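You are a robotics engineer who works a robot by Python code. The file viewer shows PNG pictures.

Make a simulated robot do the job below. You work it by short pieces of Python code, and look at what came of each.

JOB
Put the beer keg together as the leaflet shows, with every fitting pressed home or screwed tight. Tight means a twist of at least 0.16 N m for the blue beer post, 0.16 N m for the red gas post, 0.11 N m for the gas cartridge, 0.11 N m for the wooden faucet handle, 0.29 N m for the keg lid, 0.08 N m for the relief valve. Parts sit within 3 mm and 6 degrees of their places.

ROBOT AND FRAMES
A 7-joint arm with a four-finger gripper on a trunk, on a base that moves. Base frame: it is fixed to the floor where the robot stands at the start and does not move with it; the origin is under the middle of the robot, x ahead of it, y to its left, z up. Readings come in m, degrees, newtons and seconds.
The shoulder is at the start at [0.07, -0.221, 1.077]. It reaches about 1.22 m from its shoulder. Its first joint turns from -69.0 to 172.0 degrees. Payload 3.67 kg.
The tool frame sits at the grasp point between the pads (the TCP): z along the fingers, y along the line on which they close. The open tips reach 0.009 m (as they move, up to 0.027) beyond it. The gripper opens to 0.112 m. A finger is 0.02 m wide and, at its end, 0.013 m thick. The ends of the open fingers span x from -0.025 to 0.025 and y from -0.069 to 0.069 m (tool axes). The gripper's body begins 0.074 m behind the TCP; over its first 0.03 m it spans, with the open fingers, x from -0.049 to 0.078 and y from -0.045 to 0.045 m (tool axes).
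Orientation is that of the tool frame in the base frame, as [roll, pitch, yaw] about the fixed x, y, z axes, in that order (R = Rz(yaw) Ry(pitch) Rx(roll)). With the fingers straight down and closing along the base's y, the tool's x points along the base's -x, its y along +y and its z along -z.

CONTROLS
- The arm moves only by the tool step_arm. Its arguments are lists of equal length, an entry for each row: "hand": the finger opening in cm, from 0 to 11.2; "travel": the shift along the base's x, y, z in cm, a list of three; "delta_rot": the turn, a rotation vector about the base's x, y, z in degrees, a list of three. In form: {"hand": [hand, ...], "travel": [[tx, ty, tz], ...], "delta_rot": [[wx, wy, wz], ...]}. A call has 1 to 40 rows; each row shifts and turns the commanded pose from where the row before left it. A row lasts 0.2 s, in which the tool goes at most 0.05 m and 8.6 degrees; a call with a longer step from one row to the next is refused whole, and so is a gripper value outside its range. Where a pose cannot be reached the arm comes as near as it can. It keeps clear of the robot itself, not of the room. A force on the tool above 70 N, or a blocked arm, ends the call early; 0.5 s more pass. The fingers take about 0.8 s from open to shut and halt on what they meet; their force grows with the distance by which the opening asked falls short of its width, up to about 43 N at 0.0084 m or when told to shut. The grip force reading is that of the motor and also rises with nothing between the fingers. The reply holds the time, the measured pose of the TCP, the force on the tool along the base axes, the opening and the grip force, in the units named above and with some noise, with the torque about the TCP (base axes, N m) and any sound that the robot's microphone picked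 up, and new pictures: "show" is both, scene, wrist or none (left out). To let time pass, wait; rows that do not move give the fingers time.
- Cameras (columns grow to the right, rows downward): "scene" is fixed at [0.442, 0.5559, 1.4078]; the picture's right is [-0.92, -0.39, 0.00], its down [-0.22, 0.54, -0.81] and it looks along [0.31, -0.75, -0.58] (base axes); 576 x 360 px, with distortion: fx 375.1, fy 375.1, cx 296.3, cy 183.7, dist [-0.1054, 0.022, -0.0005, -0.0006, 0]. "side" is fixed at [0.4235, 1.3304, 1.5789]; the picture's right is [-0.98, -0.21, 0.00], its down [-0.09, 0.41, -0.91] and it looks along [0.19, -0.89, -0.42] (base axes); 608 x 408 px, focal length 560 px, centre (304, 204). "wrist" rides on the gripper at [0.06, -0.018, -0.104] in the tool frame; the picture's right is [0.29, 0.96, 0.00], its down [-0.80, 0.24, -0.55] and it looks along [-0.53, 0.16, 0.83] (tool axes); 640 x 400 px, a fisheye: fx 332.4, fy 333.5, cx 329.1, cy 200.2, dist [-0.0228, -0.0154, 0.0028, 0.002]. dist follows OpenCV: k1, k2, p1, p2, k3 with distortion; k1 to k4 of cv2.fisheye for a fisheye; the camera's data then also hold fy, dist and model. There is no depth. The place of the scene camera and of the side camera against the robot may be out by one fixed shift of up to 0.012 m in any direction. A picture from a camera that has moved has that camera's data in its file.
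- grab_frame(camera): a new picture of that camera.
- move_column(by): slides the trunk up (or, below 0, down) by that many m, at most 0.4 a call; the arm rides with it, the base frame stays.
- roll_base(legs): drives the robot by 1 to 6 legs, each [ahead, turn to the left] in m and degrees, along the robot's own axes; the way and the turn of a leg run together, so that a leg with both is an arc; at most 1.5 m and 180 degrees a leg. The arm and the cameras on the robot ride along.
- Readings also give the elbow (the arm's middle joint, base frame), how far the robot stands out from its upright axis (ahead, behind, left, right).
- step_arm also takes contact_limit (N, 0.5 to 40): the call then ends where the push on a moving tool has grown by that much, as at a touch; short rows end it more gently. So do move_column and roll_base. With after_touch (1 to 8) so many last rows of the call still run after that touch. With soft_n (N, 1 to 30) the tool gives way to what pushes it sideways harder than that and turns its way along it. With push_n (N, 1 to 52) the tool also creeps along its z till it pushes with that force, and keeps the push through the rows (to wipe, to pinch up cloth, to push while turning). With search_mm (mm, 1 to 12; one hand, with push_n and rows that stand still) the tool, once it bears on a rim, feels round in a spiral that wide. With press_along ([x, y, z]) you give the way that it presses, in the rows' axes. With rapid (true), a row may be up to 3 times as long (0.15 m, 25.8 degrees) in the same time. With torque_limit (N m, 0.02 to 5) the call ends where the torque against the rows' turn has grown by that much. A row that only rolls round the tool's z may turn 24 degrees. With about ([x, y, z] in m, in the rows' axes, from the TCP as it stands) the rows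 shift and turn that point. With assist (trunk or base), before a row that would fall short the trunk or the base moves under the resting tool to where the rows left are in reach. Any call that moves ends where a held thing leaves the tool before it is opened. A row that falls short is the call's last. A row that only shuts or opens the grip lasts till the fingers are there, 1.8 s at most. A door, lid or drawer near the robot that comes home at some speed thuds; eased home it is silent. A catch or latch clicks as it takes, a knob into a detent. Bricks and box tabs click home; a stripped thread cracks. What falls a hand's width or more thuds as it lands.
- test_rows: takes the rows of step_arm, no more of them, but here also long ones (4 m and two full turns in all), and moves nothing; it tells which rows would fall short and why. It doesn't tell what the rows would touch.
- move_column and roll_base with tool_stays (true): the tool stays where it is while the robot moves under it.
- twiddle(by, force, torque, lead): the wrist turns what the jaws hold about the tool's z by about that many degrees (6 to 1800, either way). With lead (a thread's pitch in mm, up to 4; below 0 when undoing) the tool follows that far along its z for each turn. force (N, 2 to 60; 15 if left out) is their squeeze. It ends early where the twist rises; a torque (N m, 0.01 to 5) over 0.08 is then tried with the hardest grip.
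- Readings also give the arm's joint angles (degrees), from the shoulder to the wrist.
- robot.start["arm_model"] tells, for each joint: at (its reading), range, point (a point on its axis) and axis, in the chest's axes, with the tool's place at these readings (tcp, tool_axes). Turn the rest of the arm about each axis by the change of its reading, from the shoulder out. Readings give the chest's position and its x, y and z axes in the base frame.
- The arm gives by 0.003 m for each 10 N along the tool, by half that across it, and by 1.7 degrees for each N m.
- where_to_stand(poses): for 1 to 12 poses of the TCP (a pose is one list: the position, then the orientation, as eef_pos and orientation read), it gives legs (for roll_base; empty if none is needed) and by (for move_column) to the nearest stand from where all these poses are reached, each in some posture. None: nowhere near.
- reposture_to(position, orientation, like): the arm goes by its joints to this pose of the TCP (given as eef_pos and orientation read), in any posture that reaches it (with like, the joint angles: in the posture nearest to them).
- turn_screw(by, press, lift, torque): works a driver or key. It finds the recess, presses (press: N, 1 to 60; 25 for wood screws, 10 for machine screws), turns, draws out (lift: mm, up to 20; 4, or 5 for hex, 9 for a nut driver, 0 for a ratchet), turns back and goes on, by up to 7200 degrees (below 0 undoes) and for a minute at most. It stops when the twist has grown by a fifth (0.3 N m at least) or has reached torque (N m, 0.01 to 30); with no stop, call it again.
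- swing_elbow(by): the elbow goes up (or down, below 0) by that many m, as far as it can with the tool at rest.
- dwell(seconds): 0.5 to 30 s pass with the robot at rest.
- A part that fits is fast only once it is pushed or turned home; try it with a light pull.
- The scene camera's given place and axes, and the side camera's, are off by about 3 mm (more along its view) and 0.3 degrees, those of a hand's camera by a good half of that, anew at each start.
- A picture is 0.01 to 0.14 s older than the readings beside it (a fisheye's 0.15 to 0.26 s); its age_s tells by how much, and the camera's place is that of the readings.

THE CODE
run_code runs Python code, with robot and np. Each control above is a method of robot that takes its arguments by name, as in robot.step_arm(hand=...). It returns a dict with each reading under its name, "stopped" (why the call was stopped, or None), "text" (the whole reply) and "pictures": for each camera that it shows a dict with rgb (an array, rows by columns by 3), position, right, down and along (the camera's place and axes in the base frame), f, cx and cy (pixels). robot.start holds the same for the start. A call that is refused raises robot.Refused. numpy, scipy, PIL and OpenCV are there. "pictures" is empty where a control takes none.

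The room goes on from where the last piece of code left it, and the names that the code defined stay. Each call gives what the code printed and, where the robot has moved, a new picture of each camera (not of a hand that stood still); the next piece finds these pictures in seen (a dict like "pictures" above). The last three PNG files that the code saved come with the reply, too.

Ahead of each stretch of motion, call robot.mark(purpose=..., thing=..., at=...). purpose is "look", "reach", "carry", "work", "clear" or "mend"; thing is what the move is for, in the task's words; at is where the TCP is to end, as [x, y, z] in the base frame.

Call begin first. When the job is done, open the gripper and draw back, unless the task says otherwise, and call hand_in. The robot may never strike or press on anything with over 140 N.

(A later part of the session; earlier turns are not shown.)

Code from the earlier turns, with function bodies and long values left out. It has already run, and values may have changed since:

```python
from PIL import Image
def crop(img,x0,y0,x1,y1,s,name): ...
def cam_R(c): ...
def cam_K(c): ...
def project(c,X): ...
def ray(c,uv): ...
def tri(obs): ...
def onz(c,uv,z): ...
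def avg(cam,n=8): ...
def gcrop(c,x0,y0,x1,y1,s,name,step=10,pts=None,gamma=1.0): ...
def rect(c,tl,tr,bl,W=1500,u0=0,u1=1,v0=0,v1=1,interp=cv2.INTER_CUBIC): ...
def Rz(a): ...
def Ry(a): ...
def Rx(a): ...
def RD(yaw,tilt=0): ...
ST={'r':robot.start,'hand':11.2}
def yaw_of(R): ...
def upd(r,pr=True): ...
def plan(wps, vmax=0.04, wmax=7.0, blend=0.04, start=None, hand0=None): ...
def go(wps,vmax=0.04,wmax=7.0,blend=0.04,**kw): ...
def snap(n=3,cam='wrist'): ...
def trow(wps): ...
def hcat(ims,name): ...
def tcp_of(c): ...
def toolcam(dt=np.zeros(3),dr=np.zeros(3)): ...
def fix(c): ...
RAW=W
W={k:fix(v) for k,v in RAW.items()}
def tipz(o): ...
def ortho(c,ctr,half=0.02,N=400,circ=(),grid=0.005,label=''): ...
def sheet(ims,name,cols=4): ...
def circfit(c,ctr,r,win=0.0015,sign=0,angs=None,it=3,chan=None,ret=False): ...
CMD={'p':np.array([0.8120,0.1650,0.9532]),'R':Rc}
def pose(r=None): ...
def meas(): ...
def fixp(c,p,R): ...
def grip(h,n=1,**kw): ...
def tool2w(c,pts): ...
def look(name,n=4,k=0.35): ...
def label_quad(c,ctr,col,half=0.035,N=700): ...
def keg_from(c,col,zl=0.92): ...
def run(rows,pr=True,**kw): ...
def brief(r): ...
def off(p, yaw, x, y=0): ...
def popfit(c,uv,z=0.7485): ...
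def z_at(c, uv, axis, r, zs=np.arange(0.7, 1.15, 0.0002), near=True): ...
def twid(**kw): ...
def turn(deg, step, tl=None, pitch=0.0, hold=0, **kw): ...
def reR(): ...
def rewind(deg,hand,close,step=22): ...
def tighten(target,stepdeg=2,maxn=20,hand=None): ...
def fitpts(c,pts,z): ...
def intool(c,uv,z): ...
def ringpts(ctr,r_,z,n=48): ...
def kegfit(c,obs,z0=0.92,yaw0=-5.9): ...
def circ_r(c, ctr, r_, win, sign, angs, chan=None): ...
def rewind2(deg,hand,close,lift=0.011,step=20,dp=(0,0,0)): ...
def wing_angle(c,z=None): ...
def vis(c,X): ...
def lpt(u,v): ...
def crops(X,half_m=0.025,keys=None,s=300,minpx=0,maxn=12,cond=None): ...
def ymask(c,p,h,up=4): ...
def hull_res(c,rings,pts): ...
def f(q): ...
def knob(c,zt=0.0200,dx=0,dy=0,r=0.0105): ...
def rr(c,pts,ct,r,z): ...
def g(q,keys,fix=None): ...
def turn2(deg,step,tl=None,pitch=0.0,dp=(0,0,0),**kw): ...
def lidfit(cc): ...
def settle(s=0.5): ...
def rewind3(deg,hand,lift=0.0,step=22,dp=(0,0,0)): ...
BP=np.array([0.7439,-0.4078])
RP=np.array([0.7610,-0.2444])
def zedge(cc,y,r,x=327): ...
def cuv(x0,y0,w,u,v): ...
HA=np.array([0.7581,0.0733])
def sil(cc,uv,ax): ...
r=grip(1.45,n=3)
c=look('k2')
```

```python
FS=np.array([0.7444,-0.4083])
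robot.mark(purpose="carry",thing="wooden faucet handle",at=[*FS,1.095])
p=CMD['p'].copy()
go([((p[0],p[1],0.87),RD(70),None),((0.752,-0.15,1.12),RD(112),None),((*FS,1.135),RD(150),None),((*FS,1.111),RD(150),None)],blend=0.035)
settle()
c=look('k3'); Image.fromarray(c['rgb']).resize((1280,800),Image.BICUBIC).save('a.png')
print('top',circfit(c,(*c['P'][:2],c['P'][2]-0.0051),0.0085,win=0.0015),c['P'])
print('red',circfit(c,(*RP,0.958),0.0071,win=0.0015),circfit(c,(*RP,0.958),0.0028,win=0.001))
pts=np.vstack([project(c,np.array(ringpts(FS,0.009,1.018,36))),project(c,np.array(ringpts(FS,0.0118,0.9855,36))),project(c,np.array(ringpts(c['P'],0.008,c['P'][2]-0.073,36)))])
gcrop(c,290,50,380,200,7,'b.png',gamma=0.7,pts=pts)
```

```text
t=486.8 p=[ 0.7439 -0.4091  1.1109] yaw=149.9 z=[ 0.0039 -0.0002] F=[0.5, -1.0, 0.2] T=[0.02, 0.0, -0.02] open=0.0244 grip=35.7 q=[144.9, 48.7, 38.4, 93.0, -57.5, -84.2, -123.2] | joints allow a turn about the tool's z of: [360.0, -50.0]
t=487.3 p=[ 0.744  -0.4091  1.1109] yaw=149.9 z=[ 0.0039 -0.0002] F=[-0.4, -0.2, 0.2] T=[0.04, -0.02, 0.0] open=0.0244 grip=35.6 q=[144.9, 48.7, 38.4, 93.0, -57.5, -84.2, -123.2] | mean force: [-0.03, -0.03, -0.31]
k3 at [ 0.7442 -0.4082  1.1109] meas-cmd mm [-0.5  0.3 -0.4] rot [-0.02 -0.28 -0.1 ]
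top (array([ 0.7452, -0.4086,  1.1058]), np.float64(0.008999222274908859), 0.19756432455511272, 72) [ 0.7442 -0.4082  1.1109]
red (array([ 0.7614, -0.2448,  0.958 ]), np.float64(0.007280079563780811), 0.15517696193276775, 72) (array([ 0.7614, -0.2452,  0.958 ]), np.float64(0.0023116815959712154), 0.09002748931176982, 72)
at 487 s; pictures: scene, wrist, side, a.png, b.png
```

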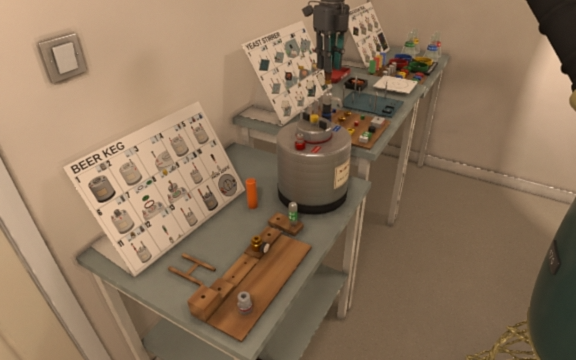

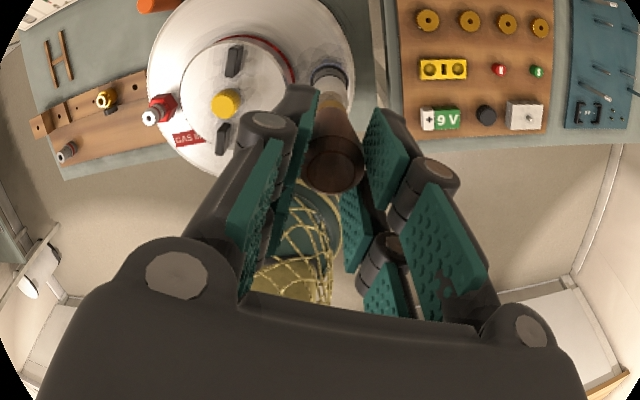

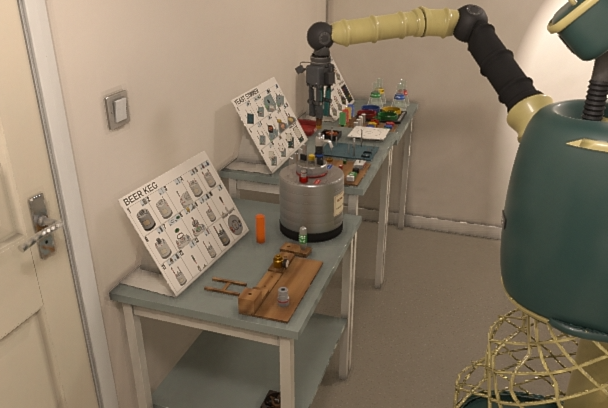

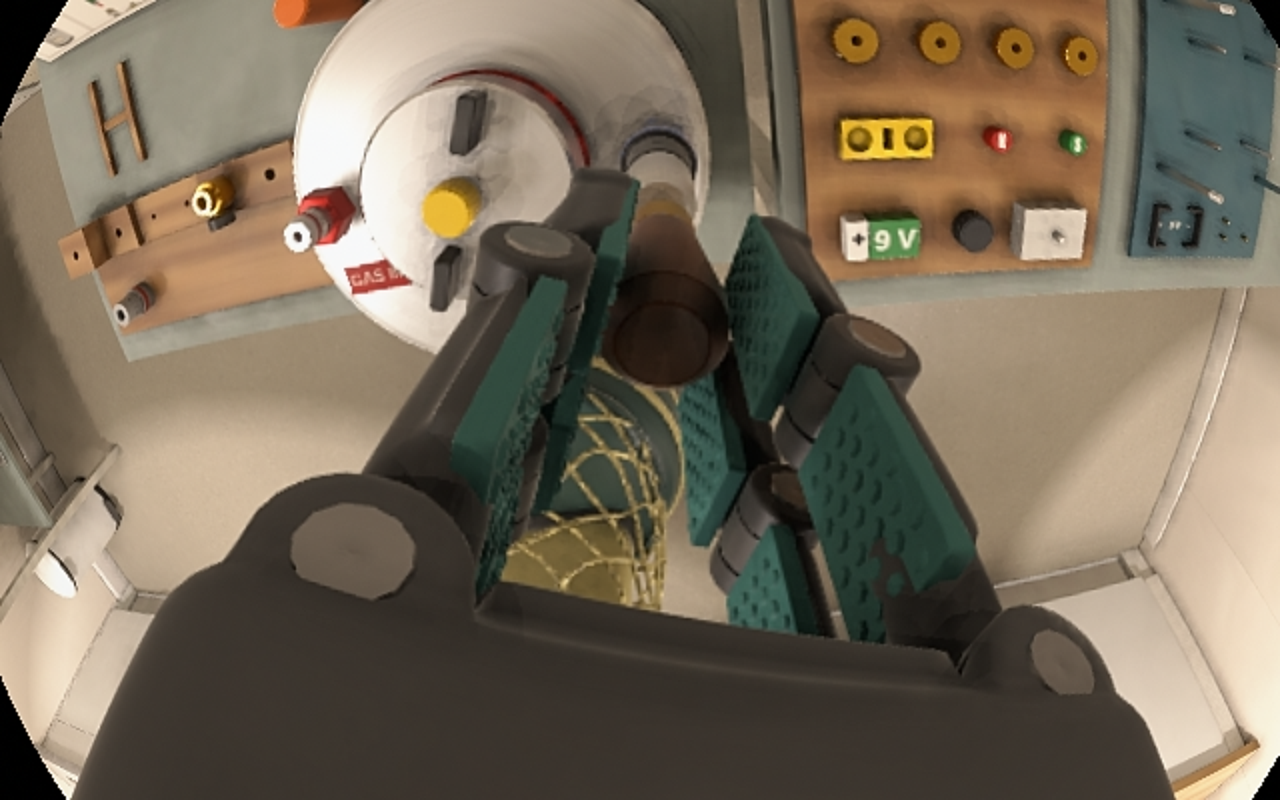

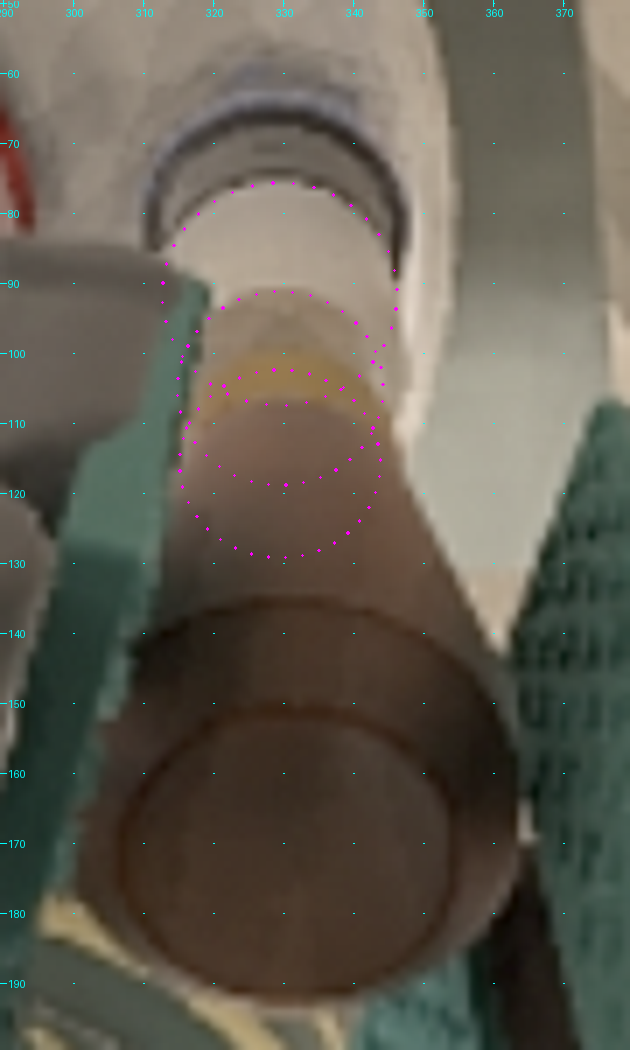

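```python
def toolxy(cc,P): return (cc['R'].T@(np.array(P)-cc['P'])*1000).round(2)
hcat([gcrop(W['k1'],310,78,350,128,12,None,gamma=0.7,step=5),gcrop(W['k2'],310,90,350,140,12,None,gamma=0.7,step=5)],'a.png')
for k in ['k1','k2','k3']:
    cc=W[k]; a=yaw_of(cc['R'])+180+16.7
    dz=0 if k!='k3' else cc['P'][2]-W['k2']['P'][2]
    for z,r in ((0.724,0.008),(0.734,0.0082)):
        o=circfit(cc,(*(cc['P']+cc['R']@[0.0008,0,0])[:2],z+dz),r,win=0.0018,angs=np.arange(-55,56,3)+a,it=2); print(k,z,toolxy(cc,o[0]),round(o[1]*1000,2),round(o[2],2),'near edge',round((toolxy(cc,o[0])[:2]@[0.958,-0.287])+o[1]*1000,2))
# ferrule radius from side views
for k,angs in (('r1',np.arange(20,160,4)),('f1',np.arange(190,340,4))):
    for z in (0.722,0.724,0.726): print(k,z,circfit(W[k],(*HA,z),0.008,win=0.002,angs=angs))
```

```text
k1 0.724 [  2.5   -3.41 105.49] 6.6 0.28 near edge 9.98
k1 0.734 [ 0.93 -0.11 95.49] 8.78 0.11 near edge 9.71
k2 0.724 [-0.42  0.68 72.78] 10.06 0.17 near edge 9.46
k2 0.734 [-2.54  0.73 62.78] 11.96 0.1 near edge 9.32
k3 0.724 [ 0.57  0.2  72.78] 9.2 0.29 near edge 9.69
k3 0.734 [-1.7   0.6  62.77] 10.5 0.16 near edge 8.69
r1 0.722 (array([0.7582, 0.0726, 0.722 ]), np.float64(0.008976461283490349), 0.2767722619104289, 35)
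r1 0.724 (array([0.7595, 0.0719, 0.724 ]), np.float64(0.008978732741824622), 0.17152729034034322, 35)
r1 0.726 (array([0.7588, 0.073 , 0.726 ]), np.float64(0.008848611931421002), 0.2550055004712122, 35)
f1 0.722 (array([0.759 , 0.0779, 0.722 ]), np.float64(0.0093043104824089), 0.08888167026831639, 38)
f1 0.724 (array([0.7586, 0.0758, 0.724 ]), np.float64(0.009035357233281907), 0.08455368158551396, 38)
f1 0.726 (array([0.7582, 0.0739, 0.726 ]), np.float64(0.008930821355428192), 0.09469394007508361, 38)
at 487 s; pictures: a.png
```

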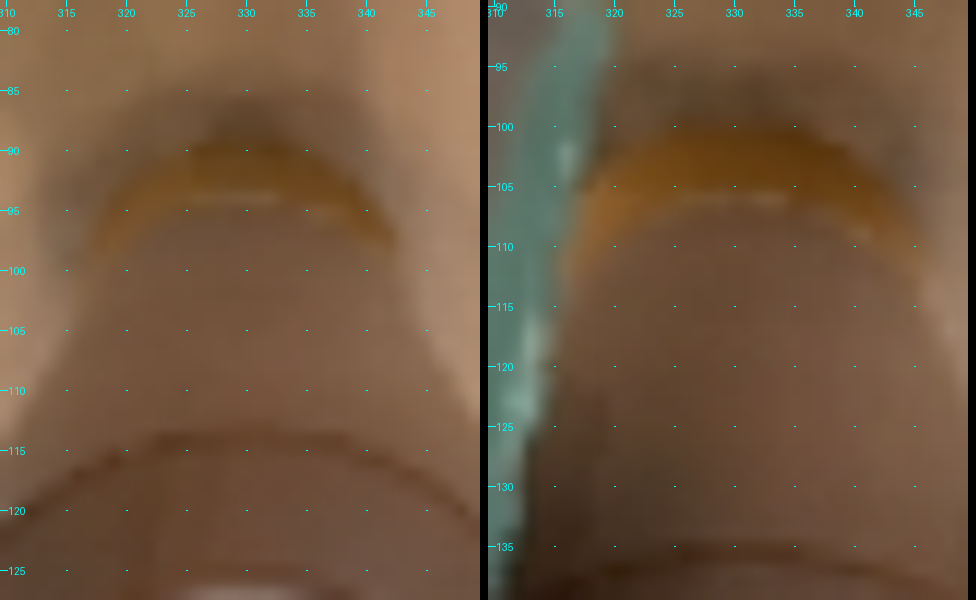

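```python
E=np.array([0.00085,0.00015,0])
T=np.r_[FS,0]-RD(150)@E
go([((T[0],T[1],1.107),RD(150),None)],vmax=0.006)
r=go([((T[0],T[1],1.087),RD(150),None)],vmax=0.003,contact_limit=4)
c=look('k4',k=0.2); gcrop(c,290,50,380,200,7,'b.png',gamma=0.7)
```

```text
t=488.3 p=[ 0.7456 -0.4084  1.1074] yaw=149.9 z=[ 0.0039 -0.0002] F=[-0.2, 0.5, -1.1] T=[0.02, -0.01, -0.03] open=0.0244 grip=35.7 q=[144.7, 48.6, 38.3, 93.1, -57.6, -83.9, -123.1] | joints allow a turn about the tool's z of: [360.0, -50.0]
t=490.6 p=[ 0.7434 -0.4084  1.0909] yaw=149.9 z=[0.0024 0.0006] F=[0.1, -0.3, -0.5] T=[-0.03, -0.04, -0.01] open=0.0244 grip=35.5 q=[143.9, 49.2, 38.3, 94.1, -58.5, -82.9, -122.5] | joints allow a turn about the tool's z of: [360.0, -50.0] | stopped in row 9: the force on the tool changed by as much as was asked; the commanded pose now lies on the row's line, as far along as the tool got
  rebased [ 0.7437 -0.4077  1.0912] meas [ 0.7435 -0.4079  1.0912]
k4 at [ 0.7437 -0.4078  1.0912] meas-cmd mm [-0.3 -0.2  0. ] rot [ 0.01 -0.2  -0.05]
at 491 s; pictures: scene, wrist, side, b.png
```

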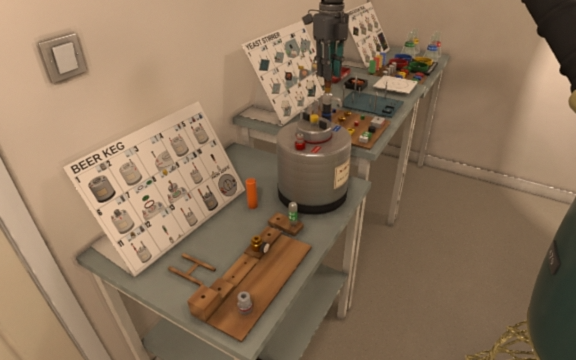

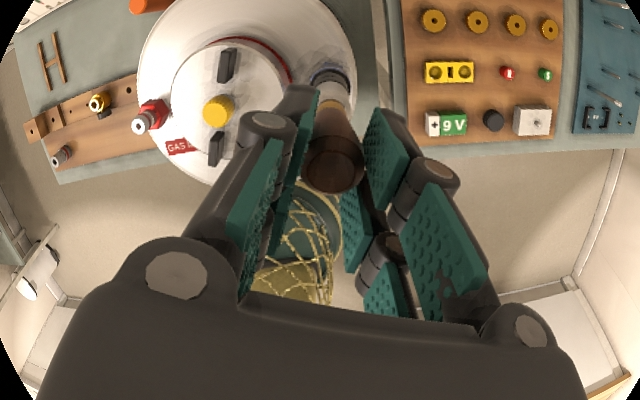

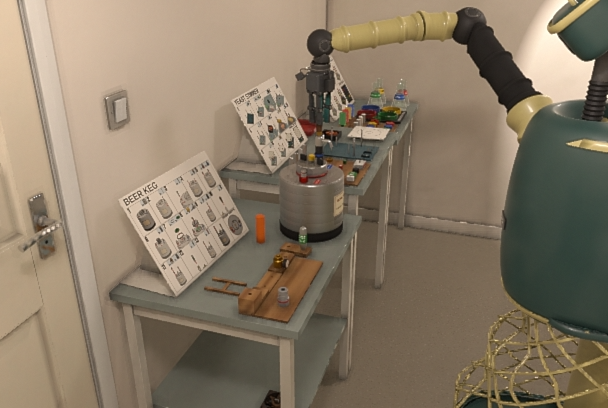

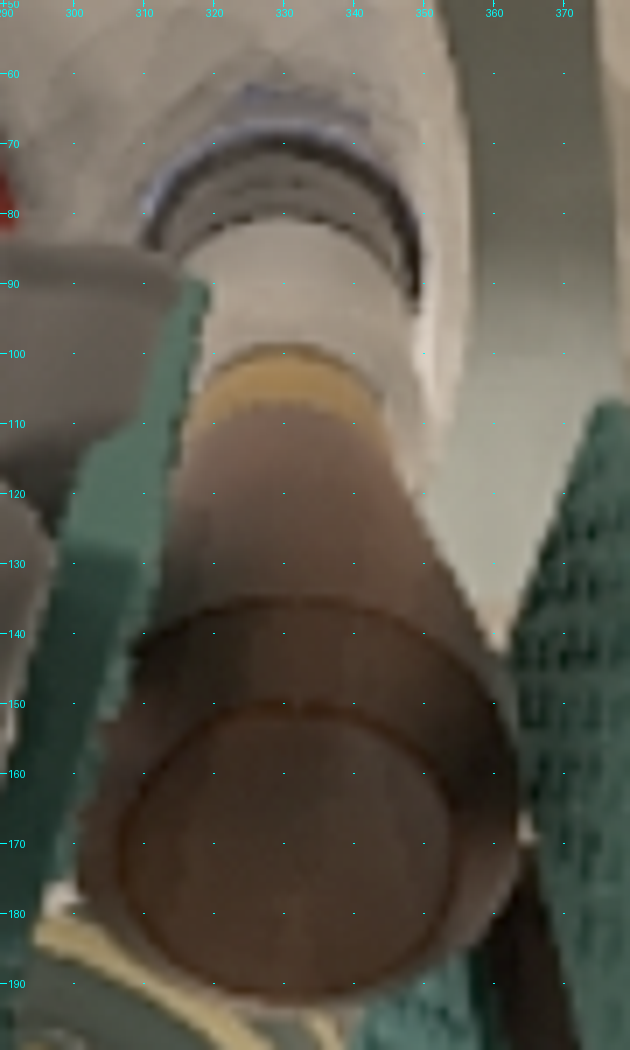

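```python
def turn3(deg,step,tl=None,pitch=0.0,E=(0,0,0),dp=(0,0,0),**kw):
    n=int(np.ceil(abs(deg)/step)); d=deg/n; h=ST['hand']; y0=yaw_of(CMD['R']); dp=np.array(dp,float); E=np.array(E,float)
    ax=CMD['p']+dp+RD(y0)@E
    tr=np.array([(RD(y0-d*i)@E-RD(y0-d*(i+1))@E)*100+[0,0,-pitch/10*d/360] for i in range(n)],float); m_=min(3,n); tr[:m_]+=dp*100/m_
    rows={'hand':[h]*n,'travel':tr.tolist(),'delta_rot':[[0,0,-d]]*n}
    if tl: kw['torque_limit']=tl
    r=run(rows,**kw)
    if r['stopped']:
        m=meas(); CMD['R']=RD(yaw_of(m[1])); CMD['p']=np.r_[(ax-CMD['R']@E)[:2],m[0][2]]
    print('  turned',round((y0-yaw_of(CMD['R']))%360,1),'yaw now',round(yaw_of(CMD['R']),1),'CMD',CMD['p'])
    return r
robot.mark(purpose="work",thing="wooden faucet handle",at=[*FS,1.088])
r=turn3(300,8.4,tl=0.07,pitch=1.1,E=E,dp=(0,0,-0.0003))
c=look('k5',k=0.0); gcrop(c,270,40,400,200,6,'b.png',gamma=0.7)
```

```text
t=498.2 p=[ 0.7445 -0.4079  1.0887] yaw=-149.9 z=[-0.0015 -0.0009] F=[0.2, -0.4, -0.8] T=[-0.04, -0.05, 0.0] open=0.0245 grip=34.8 q=[151.9, 0.9, -20.0, 94.0, 9.8, -59.5, 126.6] | joints allow a turn about the tool's z of: [60.0, -350.0]
  turned 300.0 yaw now -150.0 CMD [ 0.7435 -0.4086  1.0899]
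k5 at [ 0.7435 -0.4086  1.0899] meas-cmd mm [ 0.6  1.6 -1.1] rot [0.03 0.03 0.08]
at 498 s; pictures: scene, wrist, side, b.png
```

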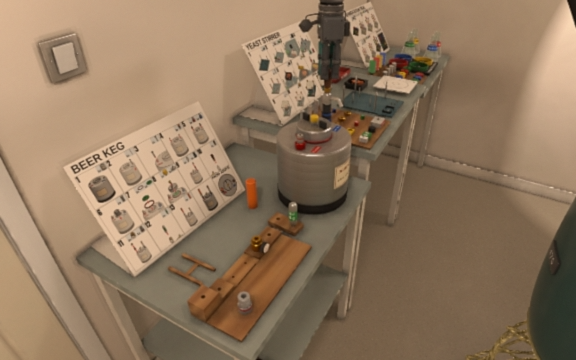

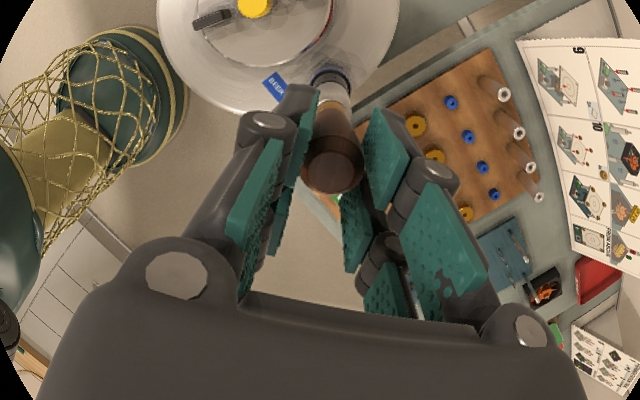

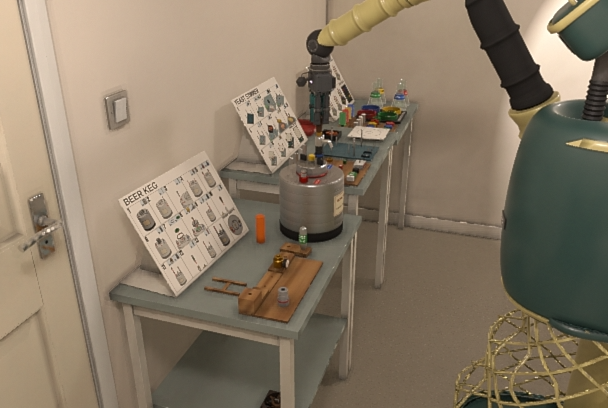

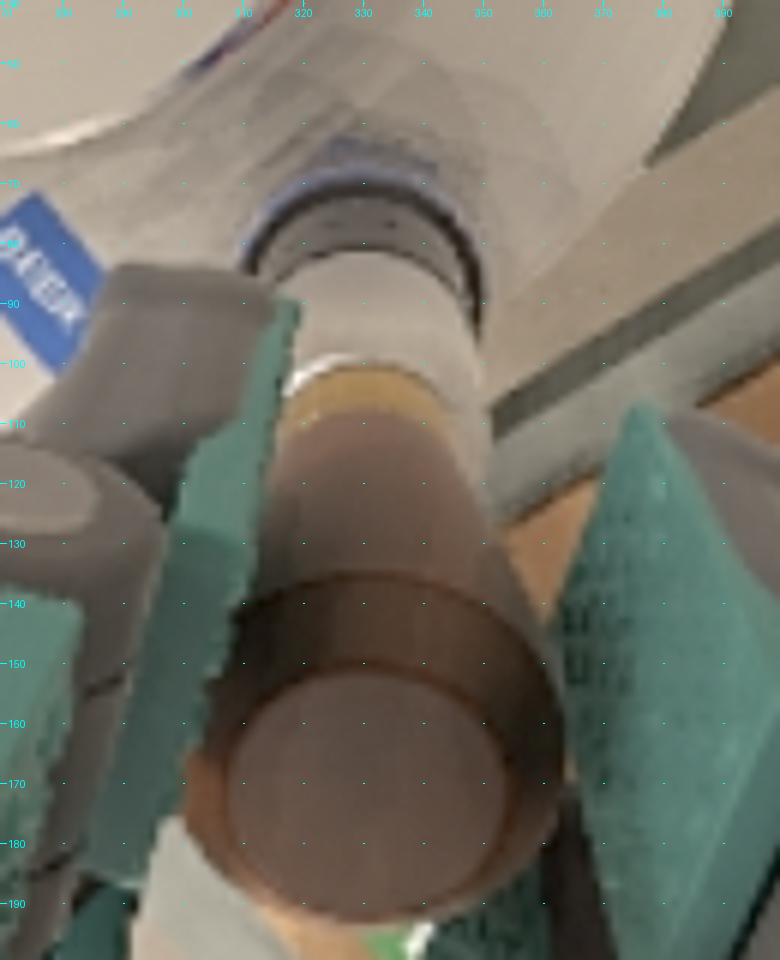

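```python
AX=np.array([0.7443,-0.4083]); tot=300
for i in range(2):
    dp=np.r_[AX-CMD['p'][:2],0]
    rewind3(300,3.1,dp=dp)
    r=grip(1.6)
    if r['opening']<0.022: break
    y0=yaw_of(CMD['R'])
    r=turn2(300,9,tl=0.07,pitch=1.2); tot+=(y0-yaw_of(CMD['R']))%360
    F=np.array(r['wrist_force']); AX=AX+0.7*F[:2]*0.00015*(np.abs(F[:2])>1.2)
    if r['stopped'] or np.abs(F).max()>9: break
print(tot,AX)
c=look('k6',k=0.0); gcrop(c,270,40,400,200,6,'b.png',gamma=0.7)
```

```text
t=502.2 p=[ 0.7443 -0.4076  1.0903] yaw=150.5 z=[0.0024 0.0007] F=[0.4, -0.5, 0.2] T=[0.0, -0.05, 0.0] open=0.0306 grip=0.1 q=[143.8, 49.1, 38.0, 94.0, -58.4, -82.6, -123.2] | joints allow a turn about the tool's z of: [360.0, -50.0]
t=503.0 p=[ 0.7444 -0.4072  1.0907] yaw=149.8 z=[0.0041 0.0036] F=[0.4, -0.6, 1.7] T=[-0.06, -0.02, 0.0] open=0.024 grip=33.9 q=[143.9, 49.0, 37.9, 93.9, -58.3, -82.6, -122.7] | mean force: [-0.29, -0.23, 0.39] | joints allow a turn about the tool's z of: [360.0, -50.0]
t=510.3 p=[ 0.7449 -0.4079  1.0902] yaw=-149.7 z=[0.0013 0.0048] F=[-0.6, 1.7, -0.6] T=[0.14, 0.02, -0.02] open=0.024 grip=33.6 q=[152.2, 1.7, -19.3, 93.9, 8.9, -59.4, 127.2] | joints allow a turn about the tool's z of: [60.0, -350.0]
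  turned 300.0 yaw now -150.0 CMD [ 0.7443 -0.4083  1.0889]
t=514.3 p=[ 0.7448 -0.408   1.0895] yaw=150.4 z=[ 0.0015 -0.0009] F=[0.1, -0.1, 0.1] T=[0.0, 0.03, 0.05] open=0.031 grip=0.0 q=[144.0, 48.9, 37.8, 93.9, -58.2, -82.5, -123.2] | joints allow a turn about the tool's z of: [360.0, -50.0]
t=515.1 p=[ 0.7448 -0.4076  1.0909] yaw=150.3 z=[0.0009 0.0015] F=[1.0, 0.0, 2.4] T=[-0.09, -0.06, 0.06] open=0.0242 grip=33.8 q=[143.6, 49.3, 38.5, 93.9, -58.4, -82.9, -122.9] | mean force: [0.26, 0.5, 0.65] | joints allow a turn about the tool's z of: [360.0, -50.0]
t=522.9 p=[ 0.7447 -0.4072  1.0899] yaw=-149.5 z=[-0.0033  0.0021] F=[1.3, 1.3, 0.1] T=[0.15, -0.13, -0.01] open=0.0242 grip=34.2 q=[152.3, 2.3, -18.7, 93.8, 7.8, -59.5, 127.9] | joints allow a turn about the tool's z of: [60.0, -350.0]
  turned 300.0 yaw now -150.0 CMD [ 0.7443 -0.4081  1.0879]
900.0 [ 0.7444 -0.408 ]
k6 at [ 0.7443 -0.4081  1.0879] meas-cmd mm [0.3 1.3 1.7] rot [0.21 0.11 0.44]
at 523 s; pictures: scene, wrist, side, b.png
```

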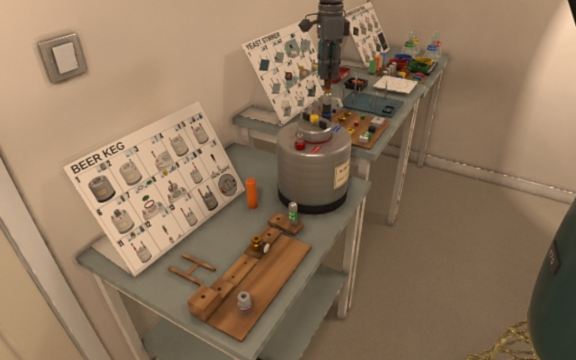

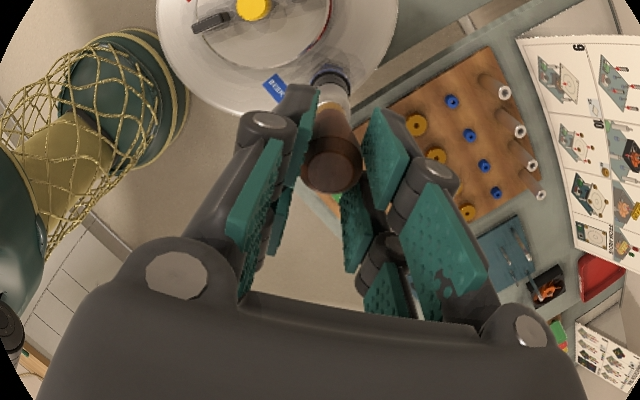

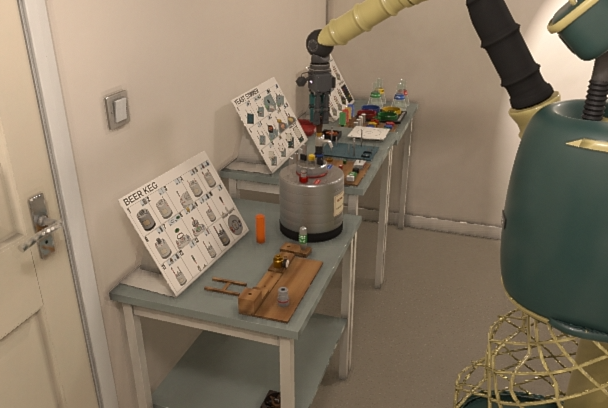

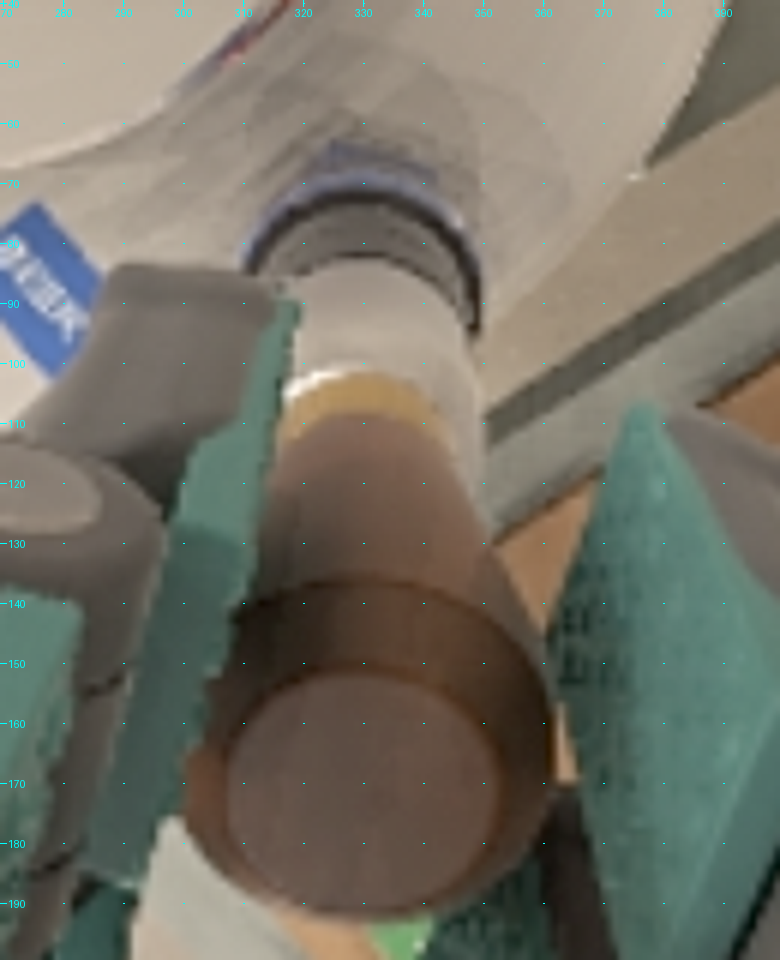

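```python
rewind3(260,3.1,dp=np.r_[AX-CMD['p'][:2],0])
r=grip(1.6)
y0=yaw_of(CMD['R'])
r=turn2(260,7,tl=0.07,pitch=1.1); tot+=(y0-yaw_of(CMD['R']))%360; print(tot)
def tight2(target,stepdeg=2,maxn=25):
    hist=[]
    for i in range(maxn):
        r=run({'hand':[ST['hand']]*2,'travel':[[0,0,0]]*2,'delta_rot':[[0,0,-stepdeg/2]]*2},pr=False)
        hist.append(r['torque'][2])
        ex=[l for l in r['text'].split('\n') if 'heard' in l or 'stopped' in l]
        if ex: print(ex); break
        if hist[-1]>target+0.06 or (len(hist)>1 and np.mean(hist[-2:])>=target-0.004): break
    print('twist',hist); brief(r); return r
if r['stopped'] and 'torque' in r['stopped']:
    tight2(0.165,2.5,maxn=14)
c=look('k7',k=0.0); Image.fromarray(c['rgb']).resize((1280,800),Image.BICUBIC).save('a.png')
```

```text
t=526.9 p=[ 0.7452 -0.4094  1.0896] yaw=110.5 z=[-0.0012  0.0033] F=[1.1, 0.1, 0.4] T=[-0.03, 0.03, 0.0] open=0.0307 grip=0.1 q=[146.9, 46.1, 32.1, 93.9, -54.5, -79.6, -85.5] | joints allow a turn about the tool's z of: [320.0, -90.0]
t=527.6 p=[ 0.7454 -0.4096  1.0896] yaw=110.5 z=[-0.0029  0.0027] F=[0.5, -0.2, 0.0] T=[-0.05, -0.04, 0.03] open=0.0247 grip=33.9 q=[146.9, 46.1, 32.1, 93.8, -54.4, -79.7, -85.5] | mean force: [-0.04, -0.33, 0.16] | joints allow a turn about the tool's z of: [320.0, -90.0]
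t=536.0 p=[ 0.7445 -0.4077  1.0899] yaw=-149.6 z=[-0.0024  0.0006] F=[0.2, -0.7, -0.2] T=[-0.1, 0.0, 0.0] open=0.0247 grip=33.5 q=[152.5, 2.5, -18.4, 93.8, 7.3, -59.6, 128.4] | joints allow a turn about the tool's z of: [60.0, -350.0] | heard: pop
  turned 260.0 yaw now -150.0 CMD [ 0.7444 -0.408   1.0871]
1160.0
k7 at [ 0.7444 -0.408   1.0871] meas-cmd mm [0.3 0.8 3.2] rot [0.07 0.11 0.36]
at 536 s; pictures: scene, wrist, side, a.png
```

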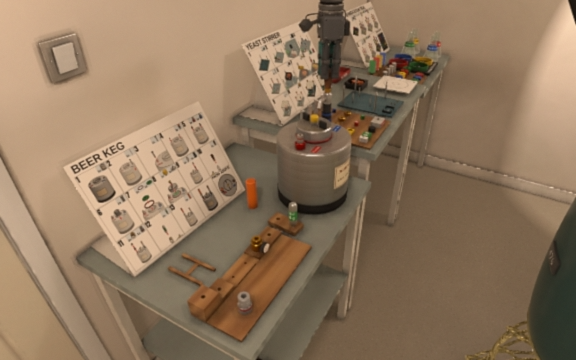

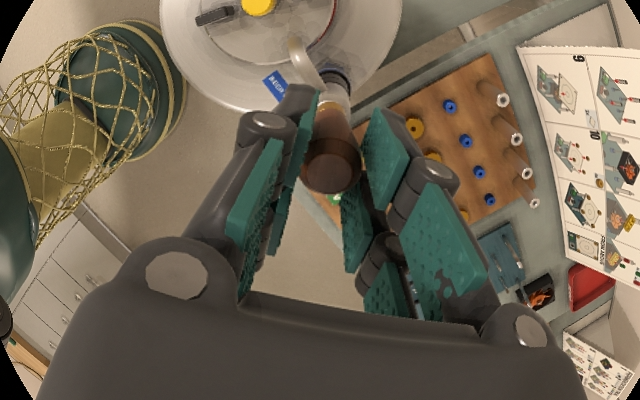

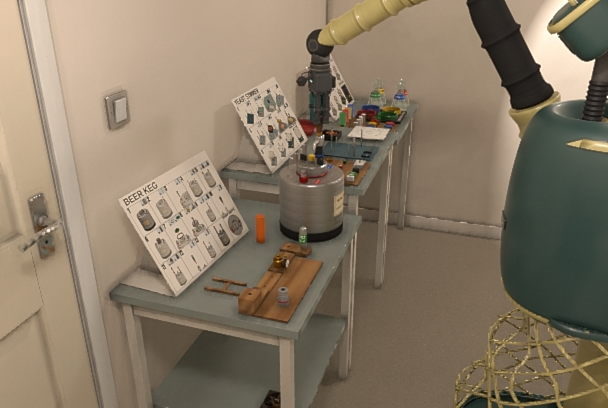

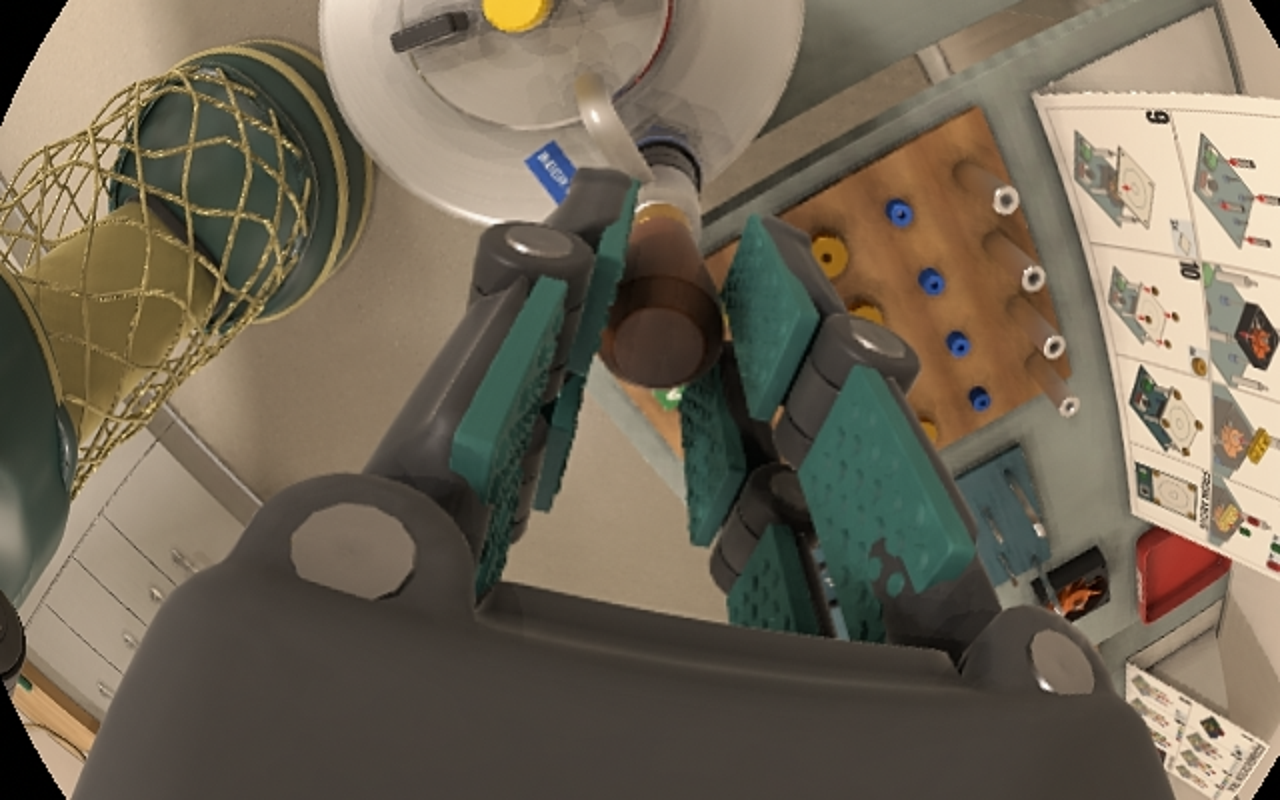

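```python
print(ST['r']['text'])
c=look('k8',n=10,k=0.0)
hcat([gcrop(W[k],275,25,375,135,7,None,gamma=0.7) for k in ['k6','k8']],'a.png')
S=avg('scene',14); p=project(S,np.array([*BP,1.0]))[0].astype(int); i1=gcrop(S,p[0]-25,p[1]-30,p[0]+25,p[1]+30,12,None,gamma=0.7)
D=avg('side',14); p=project(D,np.array([*BP,1.0]))[0].astype(int); i2=gcrop(D,p[0]-25,p[1]-30,p[0]+25,p[1]+30,12,None,gamma=0.7); hcat([i1,i2],'b.png')
```

```text
time: 536.0
eef_pos: [0.7445, -0.4077, 1.0899]
orientation: [-179.9, 0.1, 30.4]
wrist_force: [0.2, -0.7, -0.2]
torque: [-0.1, 0.0, 0.0]
opening: 0.0247
grip_force: 33.5
joint angles: [152.5, 2.5, -18.4, 93.8, 7.3, -59.6, 128.4]
elbow: [0.3401, -0.2567, 1.5235]
joints allow a turn about the tool's z of: [60.0, -350.0]
trunk travel left (down, up): [-0.53, 0.31]
robot x, y, heading: [0.0045, -0.0016, -0.0]
stands out: [0.811, 0.28, 0.3, 0.468]
chest position: [0.0001, -0.0003, 1.0817]
chest axes: [[1.0, -0.0001, -0.0002], [0.0001, 1.0, 0.0003], [0.0002, -0.0003, 1.0]]
heard: pop
k8 at [ 0.7444 -0.408   1.0871] meas-cmd mm [0.3 0.8 3.2] rot [0.07 0.11 0.36]
at 536 s; pictures: a.png, b.png
```

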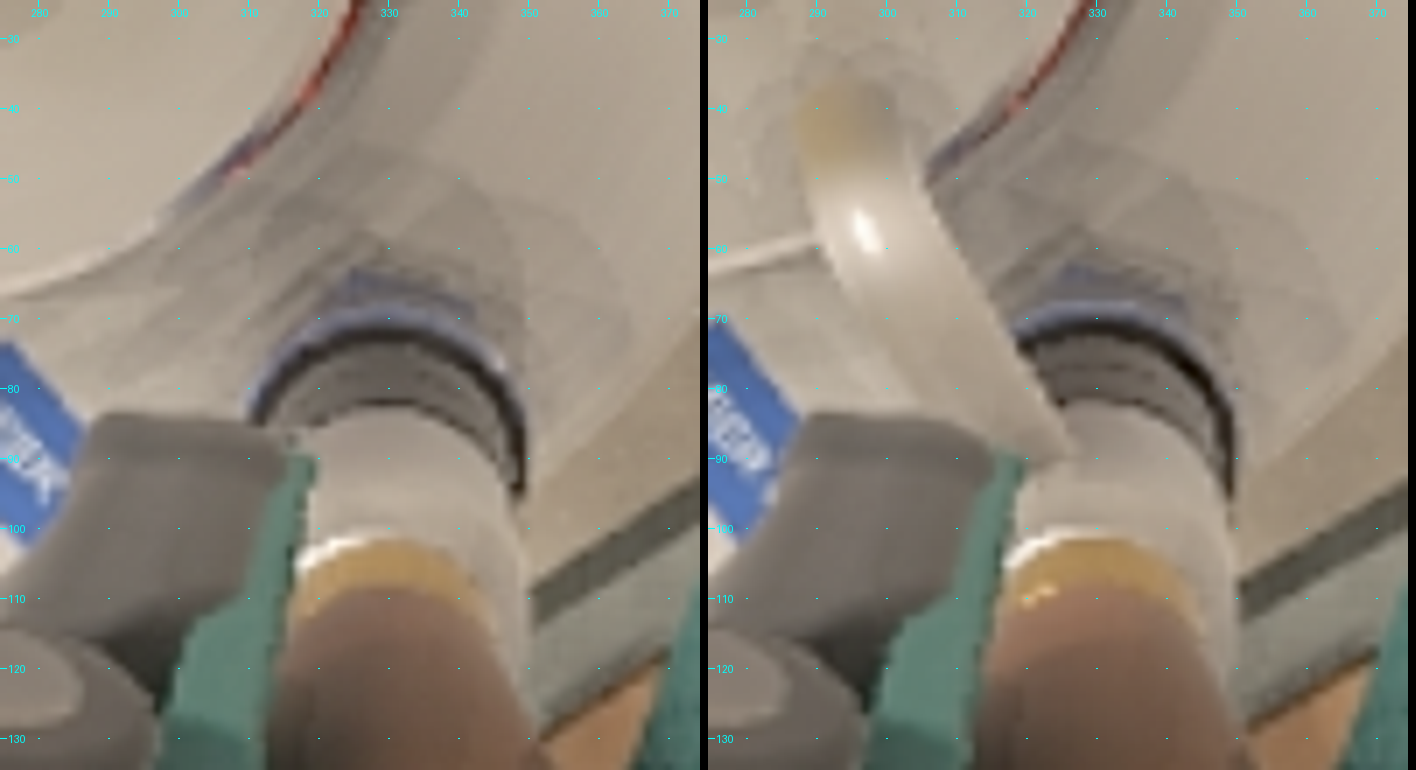

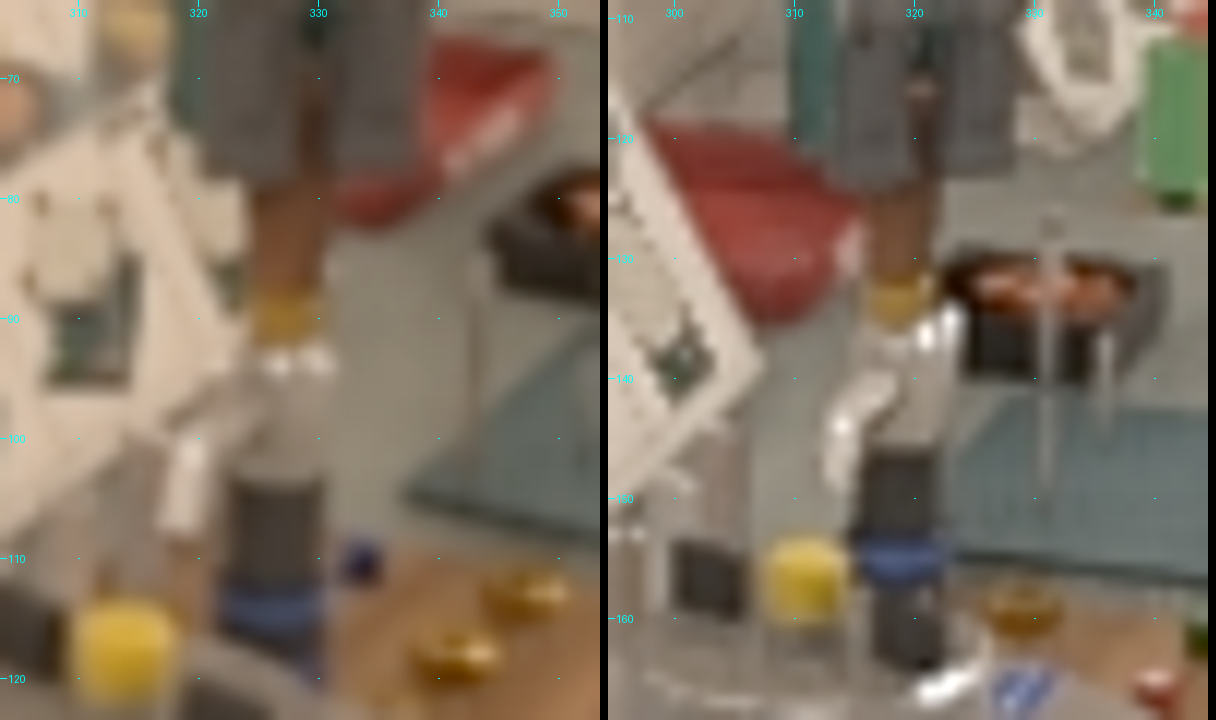

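```python
c=W['k8']=fixp(RAW['k8'],np.array([0.7444,-0.4080,1.0895]),W['k8']['R'])
gcrop(c,275,25,345,105,12,'a.png',gamma=0.9,step=5)
zs=1.0044+0.0015
L=[onz(c,uv,zs) for uv in [(321,77),(314,66.5),(309,57.5)]]; Rr=[onz(c,uv,zs) for uv in [(311,89),(301.5,79),(294,69.5)]]
for a,b in zip(L,Rr):
    d=(a+b)/2-np.r_[AX,zs]; print(np.linalg.norm(a-b).round(4),d.round(4),np.degrees(np.arctan2(d[1],d[0])).round(1))
d=onz(c,(294.3,43),zs-0.017)-np.r_[AX,zs]; print(d.round(4),np.degrees(np.arctan2(d[1],d[0])).round(1), yaw_of(c['R']))
```

```text
0.0092 [0.0055 0.0173 0.    ] 72.4
0.0103 [0.0064 0.0249 0.    ] 75.7
0.011 [0.0077 0.0313 0.    ] 76.3
[ 0.0106  0.0424 -0.017 ] 75.9 -149.81910244690755
at 536 s; pictures: a.png
```

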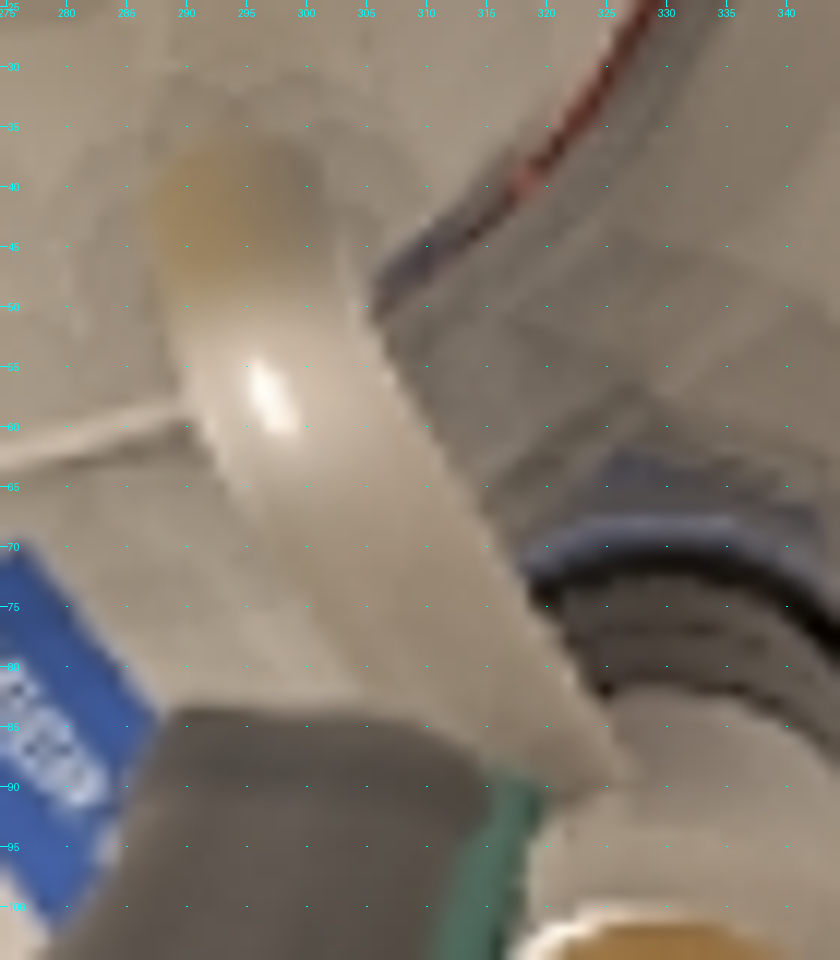

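```python
robot.mark(purpose="mend",thing="faucet",at=[0.7444,-0.408,1.088])
CMD['p'][2]=1.0895
r=go([(CMD['p'].copy(),RD(-51.7),None)],wmax=8.0)
settle()
c=look('k9',n=8,k=0.0); gcrop(c,275,25,375,135,8,'a.png',gamma=0.8,step=5)
Image.fromarray(c['rgb']).resize((1280,800),Image.BICUBIC).save('b.png')
```

```text
t=539.2 p=[ 0.7438 -0.4091  1.0898] yaw=-51.3 z=[-0.0014 -0.0011] F=[0.0, -0.5, 0.3] T=[0.0, 0.02, -0.02] open=0.0247 grip=33.0 q=[155.4, 22.7, 1.9, 93.9, -24.4, -62.7, 55.0] | joints allow a turn about the tool's z of: [160.0, -250.0]
t=539.7 p=[ 0.7437 -0.4094  1.0898] yaw=-51.3 z=[-0.0014 -0.0011] F=[0.4, 0.8, 0.2] T=[0.01, 0.0, 0.0] open=0.0247 grip=33.1 q=[155.4, 22.7, 1.9, 93.9, -24.4, -62.7, 55.1] | mean force: [0.07, 0.01, 0.18]
k9 at [ 0.7444 -0.408   1.0895] meas-cmd mm [-0.4 -1.2 -0.2] rot [-0.05  0.14  0.39]
at 540 s; pictures: scene, wrist, side, a.png, b.png
```

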